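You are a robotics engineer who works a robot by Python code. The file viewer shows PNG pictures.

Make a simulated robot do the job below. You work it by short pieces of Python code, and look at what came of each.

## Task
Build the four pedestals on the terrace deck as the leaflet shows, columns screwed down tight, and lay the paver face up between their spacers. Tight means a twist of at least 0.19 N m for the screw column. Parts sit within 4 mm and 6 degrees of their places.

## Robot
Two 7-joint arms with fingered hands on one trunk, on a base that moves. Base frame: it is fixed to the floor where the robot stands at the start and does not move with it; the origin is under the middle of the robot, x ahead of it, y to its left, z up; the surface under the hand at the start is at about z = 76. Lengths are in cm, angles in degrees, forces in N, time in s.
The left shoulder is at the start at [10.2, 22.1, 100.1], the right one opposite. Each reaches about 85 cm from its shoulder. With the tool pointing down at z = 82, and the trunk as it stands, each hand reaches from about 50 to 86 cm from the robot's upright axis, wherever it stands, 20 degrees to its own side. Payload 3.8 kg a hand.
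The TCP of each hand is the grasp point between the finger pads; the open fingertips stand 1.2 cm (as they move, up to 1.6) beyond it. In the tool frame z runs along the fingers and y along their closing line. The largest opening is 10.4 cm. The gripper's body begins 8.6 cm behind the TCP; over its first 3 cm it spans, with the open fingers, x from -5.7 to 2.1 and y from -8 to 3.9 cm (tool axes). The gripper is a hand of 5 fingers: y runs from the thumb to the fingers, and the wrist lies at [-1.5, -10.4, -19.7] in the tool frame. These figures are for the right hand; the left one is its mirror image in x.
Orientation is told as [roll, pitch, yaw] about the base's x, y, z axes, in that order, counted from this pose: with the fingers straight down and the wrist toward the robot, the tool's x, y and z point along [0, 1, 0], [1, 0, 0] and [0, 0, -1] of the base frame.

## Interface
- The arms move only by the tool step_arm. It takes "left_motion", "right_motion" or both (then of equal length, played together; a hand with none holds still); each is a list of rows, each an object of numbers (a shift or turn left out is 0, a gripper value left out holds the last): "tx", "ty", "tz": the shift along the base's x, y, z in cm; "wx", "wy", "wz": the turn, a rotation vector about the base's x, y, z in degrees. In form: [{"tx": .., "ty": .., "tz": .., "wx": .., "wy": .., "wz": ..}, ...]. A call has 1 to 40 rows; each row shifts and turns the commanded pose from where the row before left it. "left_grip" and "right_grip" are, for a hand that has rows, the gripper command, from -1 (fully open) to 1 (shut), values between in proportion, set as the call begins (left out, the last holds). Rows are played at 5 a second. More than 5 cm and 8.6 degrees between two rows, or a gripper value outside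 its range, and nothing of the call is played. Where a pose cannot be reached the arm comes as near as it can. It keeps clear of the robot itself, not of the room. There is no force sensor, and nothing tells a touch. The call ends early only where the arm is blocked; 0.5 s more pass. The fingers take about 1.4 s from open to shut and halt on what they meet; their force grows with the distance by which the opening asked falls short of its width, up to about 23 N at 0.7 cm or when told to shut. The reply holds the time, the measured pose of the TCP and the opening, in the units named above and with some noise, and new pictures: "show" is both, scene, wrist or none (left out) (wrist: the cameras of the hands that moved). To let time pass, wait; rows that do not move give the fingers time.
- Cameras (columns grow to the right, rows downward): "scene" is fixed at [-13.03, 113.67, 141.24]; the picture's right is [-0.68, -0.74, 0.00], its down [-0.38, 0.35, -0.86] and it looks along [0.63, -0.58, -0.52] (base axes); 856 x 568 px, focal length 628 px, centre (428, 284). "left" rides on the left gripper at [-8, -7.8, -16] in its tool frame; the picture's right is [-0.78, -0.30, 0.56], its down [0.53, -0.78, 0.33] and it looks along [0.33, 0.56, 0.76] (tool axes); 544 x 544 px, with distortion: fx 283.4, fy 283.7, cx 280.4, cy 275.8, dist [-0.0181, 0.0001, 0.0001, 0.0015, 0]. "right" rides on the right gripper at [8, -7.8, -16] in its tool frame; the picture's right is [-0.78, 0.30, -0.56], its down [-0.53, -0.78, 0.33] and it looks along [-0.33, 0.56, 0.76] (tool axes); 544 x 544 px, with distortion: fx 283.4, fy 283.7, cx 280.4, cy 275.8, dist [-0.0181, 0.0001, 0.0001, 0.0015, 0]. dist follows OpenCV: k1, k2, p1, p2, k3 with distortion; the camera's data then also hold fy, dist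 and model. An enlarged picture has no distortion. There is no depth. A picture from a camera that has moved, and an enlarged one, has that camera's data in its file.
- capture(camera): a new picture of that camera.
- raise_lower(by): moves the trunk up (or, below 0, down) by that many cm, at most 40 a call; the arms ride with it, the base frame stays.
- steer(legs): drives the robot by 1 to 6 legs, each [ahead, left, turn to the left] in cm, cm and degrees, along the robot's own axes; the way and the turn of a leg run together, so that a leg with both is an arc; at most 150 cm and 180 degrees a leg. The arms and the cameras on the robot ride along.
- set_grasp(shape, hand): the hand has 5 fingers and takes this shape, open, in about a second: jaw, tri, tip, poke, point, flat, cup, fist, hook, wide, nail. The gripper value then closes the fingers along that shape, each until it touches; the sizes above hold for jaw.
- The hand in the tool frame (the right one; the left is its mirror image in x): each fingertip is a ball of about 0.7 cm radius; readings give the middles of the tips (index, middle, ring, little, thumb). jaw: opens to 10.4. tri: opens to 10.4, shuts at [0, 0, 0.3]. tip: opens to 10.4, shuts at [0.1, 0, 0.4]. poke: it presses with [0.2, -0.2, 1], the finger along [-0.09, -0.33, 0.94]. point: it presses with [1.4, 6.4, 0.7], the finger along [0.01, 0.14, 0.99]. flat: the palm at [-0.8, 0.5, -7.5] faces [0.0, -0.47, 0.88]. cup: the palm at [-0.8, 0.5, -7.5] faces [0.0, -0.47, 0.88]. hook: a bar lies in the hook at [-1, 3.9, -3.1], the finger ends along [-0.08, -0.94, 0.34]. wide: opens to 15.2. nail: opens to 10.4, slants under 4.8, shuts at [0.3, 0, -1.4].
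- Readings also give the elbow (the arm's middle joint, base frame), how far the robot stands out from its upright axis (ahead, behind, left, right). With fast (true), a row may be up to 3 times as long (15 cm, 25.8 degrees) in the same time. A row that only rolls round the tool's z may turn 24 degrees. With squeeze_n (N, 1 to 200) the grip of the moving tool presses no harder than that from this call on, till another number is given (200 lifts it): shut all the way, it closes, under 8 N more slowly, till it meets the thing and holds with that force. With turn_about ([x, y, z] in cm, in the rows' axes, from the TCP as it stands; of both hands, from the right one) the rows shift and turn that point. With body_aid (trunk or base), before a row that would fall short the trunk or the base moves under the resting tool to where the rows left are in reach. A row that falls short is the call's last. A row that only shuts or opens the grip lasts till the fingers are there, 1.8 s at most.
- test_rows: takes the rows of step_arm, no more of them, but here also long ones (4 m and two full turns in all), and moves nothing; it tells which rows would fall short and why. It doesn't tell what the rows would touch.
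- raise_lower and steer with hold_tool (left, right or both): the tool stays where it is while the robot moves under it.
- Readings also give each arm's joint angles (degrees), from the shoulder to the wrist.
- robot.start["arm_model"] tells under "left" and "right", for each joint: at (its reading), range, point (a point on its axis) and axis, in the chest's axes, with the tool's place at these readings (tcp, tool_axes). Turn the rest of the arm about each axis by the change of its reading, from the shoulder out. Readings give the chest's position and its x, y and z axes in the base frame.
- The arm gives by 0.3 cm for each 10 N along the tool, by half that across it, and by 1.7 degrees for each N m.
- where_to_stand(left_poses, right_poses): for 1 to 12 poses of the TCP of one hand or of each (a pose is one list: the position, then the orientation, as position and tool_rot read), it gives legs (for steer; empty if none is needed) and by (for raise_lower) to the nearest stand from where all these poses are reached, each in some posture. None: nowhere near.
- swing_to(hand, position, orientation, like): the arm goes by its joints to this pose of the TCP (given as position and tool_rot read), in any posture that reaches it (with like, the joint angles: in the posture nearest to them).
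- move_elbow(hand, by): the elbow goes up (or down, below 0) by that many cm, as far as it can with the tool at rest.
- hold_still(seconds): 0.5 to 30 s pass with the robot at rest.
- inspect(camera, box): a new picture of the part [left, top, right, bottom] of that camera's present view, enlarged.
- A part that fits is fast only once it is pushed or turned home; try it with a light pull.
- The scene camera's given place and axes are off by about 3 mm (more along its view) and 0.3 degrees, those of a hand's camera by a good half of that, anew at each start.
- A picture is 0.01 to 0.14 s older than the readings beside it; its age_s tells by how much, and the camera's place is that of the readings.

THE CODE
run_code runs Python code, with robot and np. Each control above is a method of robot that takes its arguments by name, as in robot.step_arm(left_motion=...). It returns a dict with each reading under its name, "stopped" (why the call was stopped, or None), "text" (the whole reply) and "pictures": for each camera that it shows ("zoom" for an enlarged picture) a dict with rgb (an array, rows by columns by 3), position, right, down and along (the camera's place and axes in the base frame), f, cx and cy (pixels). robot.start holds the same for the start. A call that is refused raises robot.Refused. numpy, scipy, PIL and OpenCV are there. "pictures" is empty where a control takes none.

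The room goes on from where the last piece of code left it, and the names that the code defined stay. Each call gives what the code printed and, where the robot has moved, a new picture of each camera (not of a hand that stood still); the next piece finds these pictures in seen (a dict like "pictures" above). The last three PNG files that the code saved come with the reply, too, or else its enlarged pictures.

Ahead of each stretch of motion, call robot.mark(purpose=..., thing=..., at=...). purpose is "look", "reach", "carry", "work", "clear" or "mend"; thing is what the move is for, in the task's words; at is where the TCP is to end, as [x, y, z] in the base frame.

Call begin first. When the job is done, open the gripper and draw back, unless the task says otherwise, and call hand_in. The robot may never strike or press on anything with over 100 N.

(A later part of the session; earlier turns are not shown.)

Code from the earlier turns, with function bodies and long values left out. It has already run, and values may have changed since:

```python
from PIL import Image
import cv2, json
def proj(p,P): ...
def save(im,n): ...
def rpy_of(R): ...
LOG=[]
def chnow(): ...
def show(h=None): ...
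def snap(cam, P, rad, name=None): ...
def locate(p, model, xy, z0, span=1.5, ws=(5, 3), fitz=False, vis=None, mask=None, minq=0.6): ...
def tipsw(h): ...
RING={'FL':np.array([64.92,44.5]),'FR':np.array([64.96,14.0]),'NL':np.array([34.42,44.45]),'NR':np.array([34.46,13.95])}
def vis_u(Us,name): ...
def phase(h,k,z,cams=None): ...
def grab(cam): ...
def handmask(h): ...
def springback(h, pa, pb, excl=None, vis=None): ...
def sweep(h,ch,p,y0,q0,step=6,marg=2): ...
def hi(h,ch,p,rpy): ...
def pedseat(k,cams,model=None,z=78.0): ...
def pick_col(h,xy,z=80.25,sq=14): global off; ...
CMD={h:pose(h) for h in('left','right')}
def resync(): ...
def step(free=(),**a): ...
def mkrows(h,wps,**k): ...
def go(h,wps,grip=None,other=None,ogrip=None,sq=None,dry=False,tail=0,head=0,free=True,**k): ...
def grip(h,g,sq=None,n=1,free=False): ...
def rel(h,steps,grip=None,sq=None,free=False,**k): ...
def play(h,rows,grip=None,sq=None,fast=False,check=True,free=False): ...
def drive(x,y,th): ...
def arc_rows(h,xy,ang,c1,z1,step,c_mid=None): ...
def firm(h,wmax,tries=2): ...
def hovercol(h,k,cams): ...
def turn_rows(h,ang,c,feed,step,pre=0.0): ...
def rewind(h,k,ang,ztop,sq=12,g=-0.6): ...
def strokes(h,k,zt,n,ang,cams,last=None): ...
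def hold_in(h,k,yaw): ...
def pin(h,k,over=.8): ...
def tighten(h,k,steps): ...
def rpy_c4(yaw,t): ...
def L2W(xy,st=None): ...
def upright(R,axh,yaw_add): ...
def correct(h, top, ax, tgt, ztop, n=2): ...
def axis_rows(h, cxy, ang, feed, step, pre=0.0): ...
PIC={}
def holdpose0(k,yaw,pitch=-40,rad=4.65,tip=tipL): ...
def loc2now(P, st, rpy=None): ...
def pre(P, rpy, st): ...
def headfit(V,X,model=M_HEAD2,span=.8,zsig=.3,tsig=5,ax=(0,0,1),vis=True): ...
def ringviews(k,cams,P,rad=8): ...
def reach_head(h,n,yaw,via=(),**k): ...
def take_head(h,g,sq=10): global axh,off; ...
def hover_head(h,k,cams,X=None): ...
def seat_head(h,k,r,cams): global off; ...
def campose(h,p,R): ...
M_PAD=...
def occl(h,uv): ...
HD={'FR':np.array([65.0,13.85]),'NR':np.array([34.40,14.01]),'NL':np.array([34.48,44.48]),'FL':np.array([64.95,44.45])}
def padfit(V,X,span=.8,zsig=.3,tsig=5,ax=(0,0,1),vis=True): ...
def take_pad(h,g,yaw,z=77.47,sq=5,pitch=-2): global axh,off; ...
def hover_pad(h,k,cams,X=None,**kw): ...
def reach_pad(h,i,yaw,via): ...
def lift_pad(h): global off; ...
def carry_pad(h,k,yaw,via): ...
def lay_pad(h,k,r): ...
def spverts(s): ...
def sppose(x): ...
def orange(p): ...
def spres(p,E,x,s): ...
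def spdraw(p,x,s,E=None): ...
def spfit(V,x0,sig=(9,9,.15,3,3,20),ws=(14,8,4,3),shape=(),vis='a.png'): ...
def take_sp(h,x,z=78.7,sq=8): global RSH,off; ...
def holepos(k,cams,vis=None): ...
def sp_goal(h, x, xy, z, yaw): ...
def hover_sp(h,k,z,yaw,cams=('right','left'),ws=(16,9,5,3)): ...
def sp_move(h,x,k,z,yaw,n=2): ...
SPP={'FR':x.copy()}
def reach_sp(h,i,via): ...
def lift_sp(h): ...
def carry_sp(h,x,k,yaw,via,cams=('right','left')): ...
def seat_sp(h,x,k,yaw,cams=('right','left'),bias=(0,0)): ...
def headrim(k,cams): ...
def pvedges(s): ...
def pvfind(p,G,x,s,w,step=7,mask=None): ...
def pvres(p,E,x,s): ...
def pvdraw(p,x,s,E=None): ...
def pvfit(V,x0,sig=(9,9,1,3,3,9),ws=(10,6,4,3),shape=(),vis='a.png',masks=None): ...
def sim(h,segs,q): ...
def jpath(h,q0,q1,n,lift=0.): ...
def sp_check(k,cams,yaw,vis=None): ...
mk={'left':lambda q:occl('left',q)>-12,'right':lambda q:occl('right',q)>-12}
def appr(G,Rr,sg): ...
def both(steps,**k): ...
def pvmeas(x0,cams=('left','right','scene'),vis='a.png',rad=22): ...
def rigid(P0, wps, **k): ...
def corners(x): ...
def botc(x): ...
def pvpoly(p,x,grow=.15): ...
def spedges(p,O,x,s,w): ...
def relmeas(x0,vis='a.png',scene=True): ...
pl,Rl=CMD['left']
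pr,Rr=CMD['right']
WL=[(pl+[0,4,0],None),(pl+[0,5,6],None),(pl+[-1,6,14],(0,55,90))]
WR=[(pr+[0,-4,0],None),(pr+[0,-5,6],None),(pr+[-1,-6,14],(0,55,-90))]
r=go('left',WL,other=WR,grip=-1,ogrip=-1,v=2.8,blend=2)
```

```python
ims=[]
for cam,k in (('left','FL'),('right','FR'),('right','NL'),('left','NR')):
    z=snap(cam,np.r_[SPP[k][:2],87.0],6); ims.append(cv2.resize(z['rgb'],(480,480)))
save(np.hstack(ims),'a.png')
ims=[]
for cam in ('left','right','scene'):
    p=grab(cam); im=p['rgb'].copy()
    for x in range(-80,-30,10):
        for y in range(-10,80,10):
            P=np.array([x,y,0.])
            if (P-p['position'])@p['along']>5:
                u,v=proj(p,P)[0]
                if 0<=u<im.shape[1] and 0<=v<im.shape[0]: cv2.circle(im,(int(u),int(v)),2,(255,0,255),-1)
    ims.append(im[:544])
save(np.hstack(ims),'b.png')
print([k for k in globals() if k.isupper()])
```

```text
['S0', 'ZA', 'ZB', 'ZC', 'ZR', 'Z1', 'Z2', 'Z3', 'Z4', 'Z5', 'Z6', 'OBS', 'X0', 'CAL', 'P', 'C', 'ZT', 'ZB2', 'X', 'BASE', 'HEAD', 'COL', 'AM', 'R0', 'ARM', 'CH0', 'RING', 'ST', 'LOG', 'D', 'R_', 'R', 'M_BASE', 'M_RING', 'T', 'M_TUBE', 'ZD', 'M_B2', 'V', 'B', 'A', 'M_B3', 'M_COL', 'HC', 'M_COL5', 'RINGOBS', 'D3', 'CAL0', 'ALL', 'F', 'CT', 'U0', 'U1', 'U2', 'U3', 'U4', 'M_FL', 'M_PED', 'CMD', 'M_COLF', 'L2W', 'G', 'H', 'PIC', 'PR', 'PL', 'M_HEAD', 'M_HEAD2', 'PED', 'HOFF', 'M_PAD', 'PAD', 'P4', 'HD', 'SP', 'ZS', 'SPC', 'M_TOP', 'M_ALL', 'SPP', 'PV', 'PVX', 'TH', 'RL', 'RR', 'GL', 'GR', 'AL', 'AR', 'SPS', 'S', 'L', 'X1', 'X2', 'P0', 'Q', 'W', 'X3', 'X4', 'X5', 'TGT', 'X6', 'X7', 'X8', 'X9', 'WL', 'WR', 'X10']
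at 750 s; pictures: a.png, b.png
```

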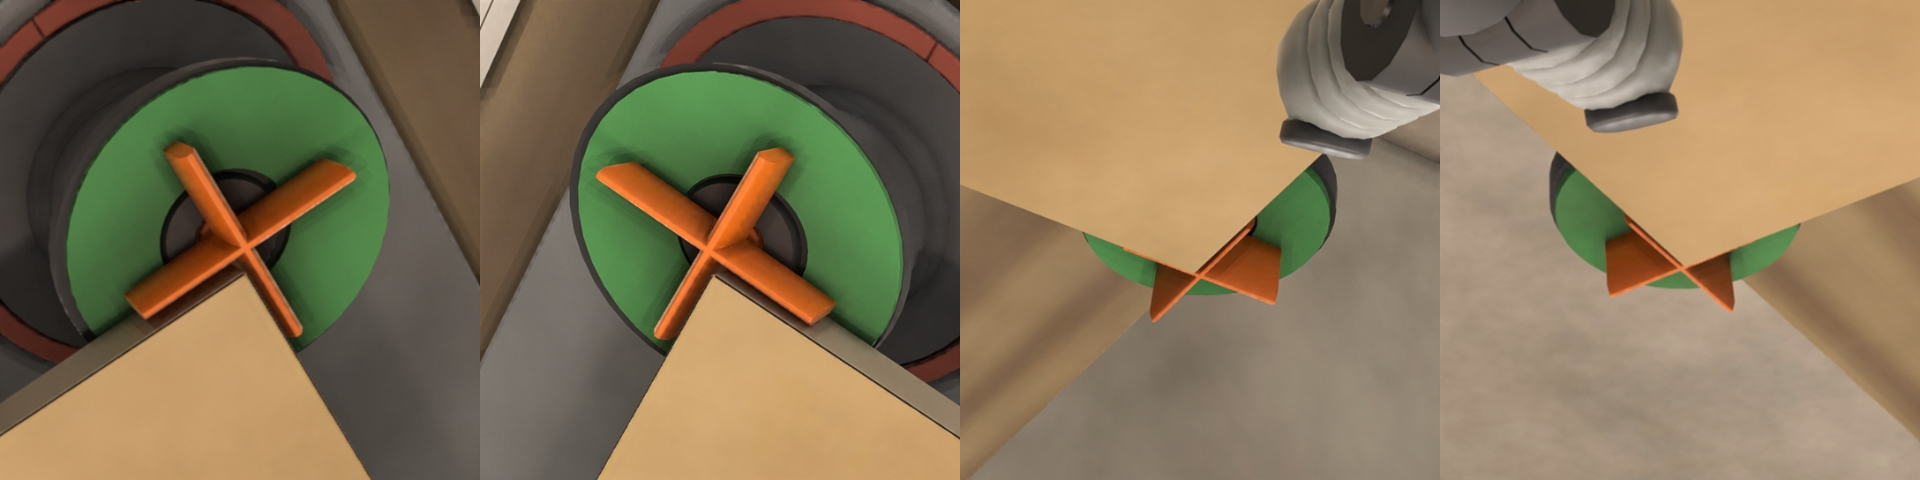

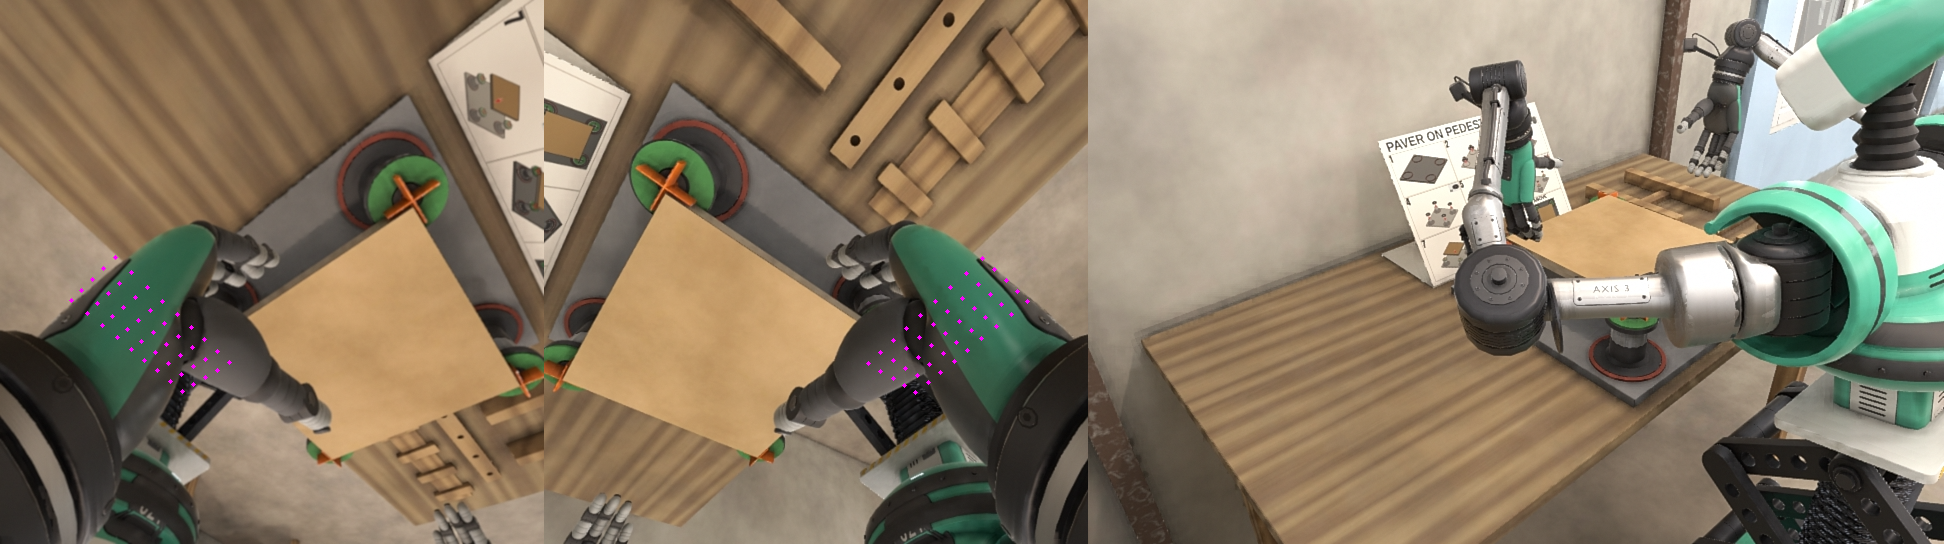

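```python
X11=relmeas(np.array([49.72,29.18,88.52,0,0,0]))
ims=[]
for cam,k in (('right','NL'),('left','NR'),('right','FL'),('left','FR')):
    full=grab(cam); xx,q_,_=pvfit([full],X11,masks=[mk[cam]],vis=None,sig=(9,9,.3,1,1,9))
    z=snap(cam,np.r_[SPP[k][:2],87.0],5); z['occ']=cv2.dilate(pvpoly(z,xx,.0),np.ones((9,9),np.uint8))
    d=xx[:3]-[49.72,29.18,88.52]
    try:
        x,qq,s=spfit([z],[*(SPP[k][:3]+d),0,0,SPP[k][5]],sig=(1,1,.1,1,1,20),ws=(10,7,4,3),vis=None)
        print(cam,k,'shift from before',(x[:3]-d-SPP[k][:3]).round(2),'tilt',x[3:5].round(1),'yaw',x[5].round(1),qq)
        ims.append(cv2.resize(spdraw(z,x,s,spedges(z,orange(z),x,s,3)),(480,480)))
    except Exception as e: print(cam,k,e)
save(np.hstack(ims),'a.png')
z=snap('scene',(34.4,44.4,82),8); save(z['rgb'],'b.png')
print(type(LOG),len(LOG),str(LOG[-1])[:300])
try: print(sorted({tuple(np.round(l['robot x, y, heading'],0)) for l in LOG}))
except Exception as e: print(e)
```

```text
left FL spacer off [-0.05  0.1 ] z 86.57 yaw 0.4 (0.61, [91], [0.7]) ring off [-0.05  0.09] (0.23, 77)
   paver [49.73 29.21 88.6   0.29 -0.22  0.05] (0.2, [96, 79]) corner-spacer [-0.39 -0.38  0.21]
right FR spacer off [-0.    0.15] z 86.56 yaw -0.0 (0.39, [126], [0.5]) ring off [0.   0.18] (0.23, 70)
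   paver [49.72 29.13 88.64 -0.24 -0.13 -0.25] (0.21, [107, 78]) corner-spacer [-0.5   0.27  0.22]
scene paver [49.96 28.97 88.42 -0.07  0.08  0.09] (0.2, [155])
joint [49.73 29.17 88.53  0.06 -0.05 -0.06] (0.28, [98, 81, 106, 78])
   FL [-0.36 -0.45  0.04]
   FR [-0.44  0.37  0.01]
   NL [ 0.45 -0.38  0.02]
   NR [ 0.4   0.42 -0.02]
right NL shift from before [-0.08  0.08 -0.  ] tilt [-0.1 -0.3] yaw 0.8 (0.23, [59], [-0.2])
left NR shift from before [ 0.05 -0.09 -0.  ] tilt [ 0.4 -0.4] yaw 90.9 (0.22, [58], [-0.6])
right FL shift from before [-0.06 -0.01 -0.  ] tilt [-0.   0.2] yaw 0.2 (0.22, [97], [0.1])
left FR shift from before [ 0.01 -0.02  0.01] tilt [0. 0.] yaw -1.1 (0.22, [88], [0.3])
Traceback (most recent call last):
  File "code242", line 14, in <module>
    print(type(LOG),len(LOG),str(LOG[-1])[:300])
                                 ~~~^^^^
IndexError: list index out of range
at 750 s; pictures: a.png, b.png
```

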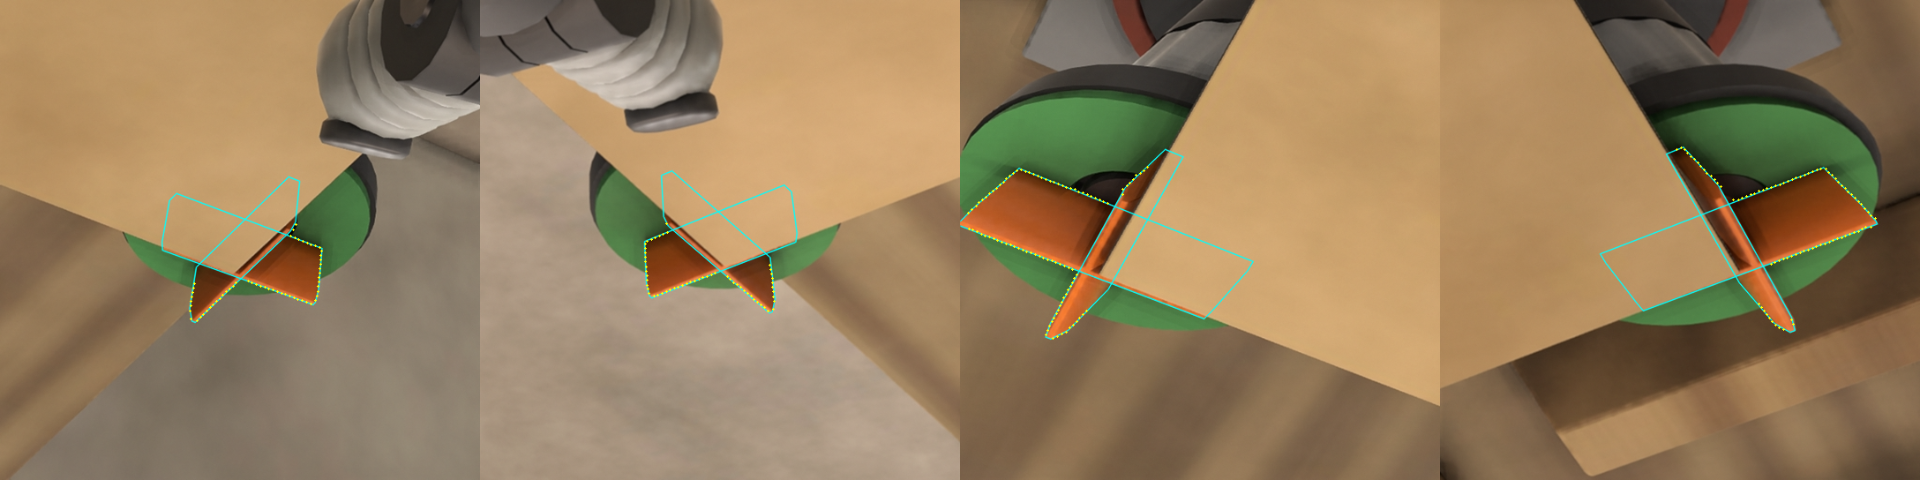

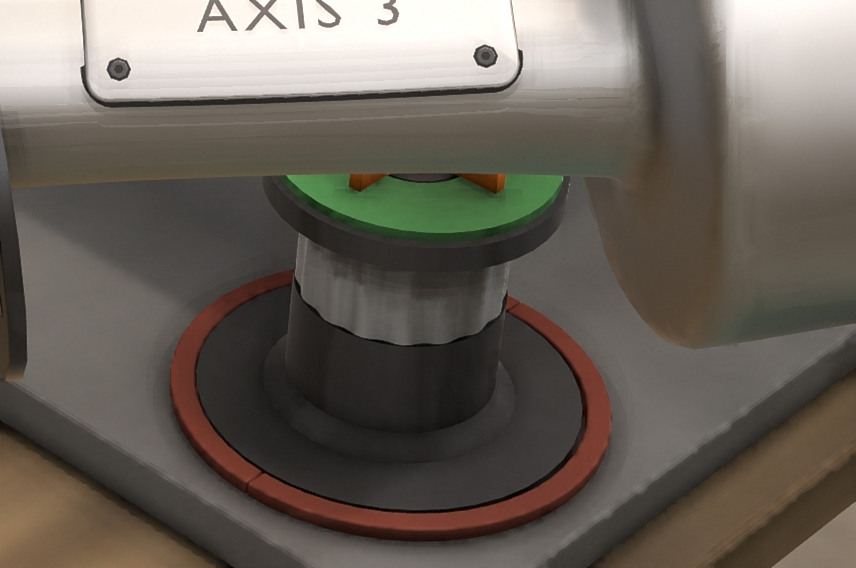

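```python
ims=[]
for cam,k in (('left','FL'),('right','FR'),('right','FL'),('left','FR'),('right','NL'),('left','NR'),('scene','NL')):
    z=snap(cam,np.r_[SPP[k][:2],86.0],5.5)
    if cam!='scene':
        full=grab(cam); xx,q_,_=pvfit([full],X11,masks=[mk[cam]],vis=None,sig=(9,9,.3,1,1,9)); d=xx[:3]-[49.72,29.18,88.52]
    else: xx=X11; d=np.zeros(3)
    m=cv2.dilate(pvpoly(z,xx,.05),np.ones((9,9),np.uint8)).astype(bool)
    try:
        g=locate(z,M_PAD[:2],RING[k]+d[:2],86.52+d[2],span=.5,mask=m,vis='t.png'); im=np.array(Image.open('t.png'))
        print(cam,k,'pad - ring',(g[0][:2]-d[:2]-RING[k]).round(2),'pad - head',(g[0][:2]-d[:2]-HD[k]).round(2),g[1:]); ims.append(cv2.resize(im,(int(270*im.shape[1]/im.shape[0]),270)))
    except Exception as e: print(cam,k,e)
save(np.hstack(ims),'a.png')
for k in ('NL','NR','FL','FR'):
    p=PIC['s_deck'][k]; g=locate(p,M_PAD[:2],RING[k],86.52,span=.5); print('before',k,(g[0][:2]-RING[k]).round(2),g[1:])
save(PIC['s_deck']['NL']['rgb'],'b.png')
```

```text
left FL pad - ring [ 0.08 -0.14] pad - head [-0.03 -0.06] (0.6, 54)
right FR pad - ring [-0.13 -0.21] pad - head [-0.19 -0.09] (0.68, 76)
right FL pad - ring [ 0.04 -0.  ] pad - head [-0.06  0.07] (0.02, 51)
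left FR pad - ring [-0.03 -0.24] pad - head [-0.1  -0.11] (0.33, 62)
right NL pad - ring [-0.06  0.04] pad - head [-0.09  0.04] (0.22, 53)
left NR pad - ring [ 0.03 -0.13] pad - head [ 0.11 -0.24] (0.17, 52)
scene NL pad - ring [ 0.07 -0.1 ] pad - head [ 0.04 -0.1 ] (0.03, 48)
before NL [ 0.09 -0.1 ] (0.25, 99)
before NR [-0.05 -0.18] (0.22, 95)
before FL [ 0.13 -0.04] (0.22, 97)
before FR [ 0.01 -0.25] (0.24, 95)
at 750 s; pictures: t.png, b.png
```

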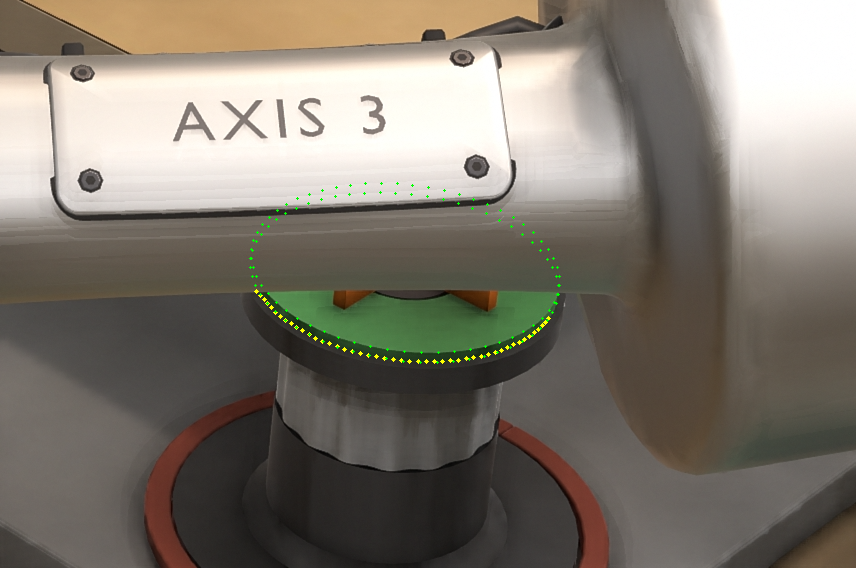

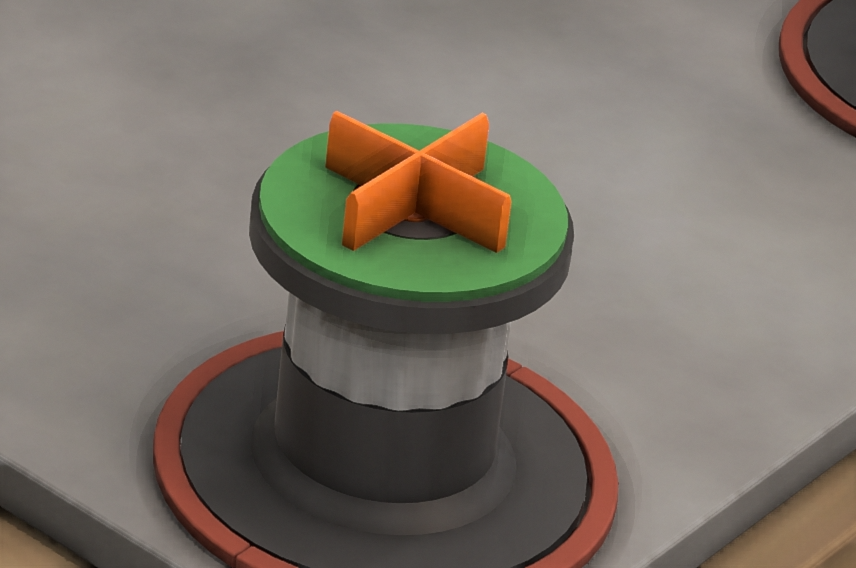

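Request:
hand_in()

```text
Handed in.
```

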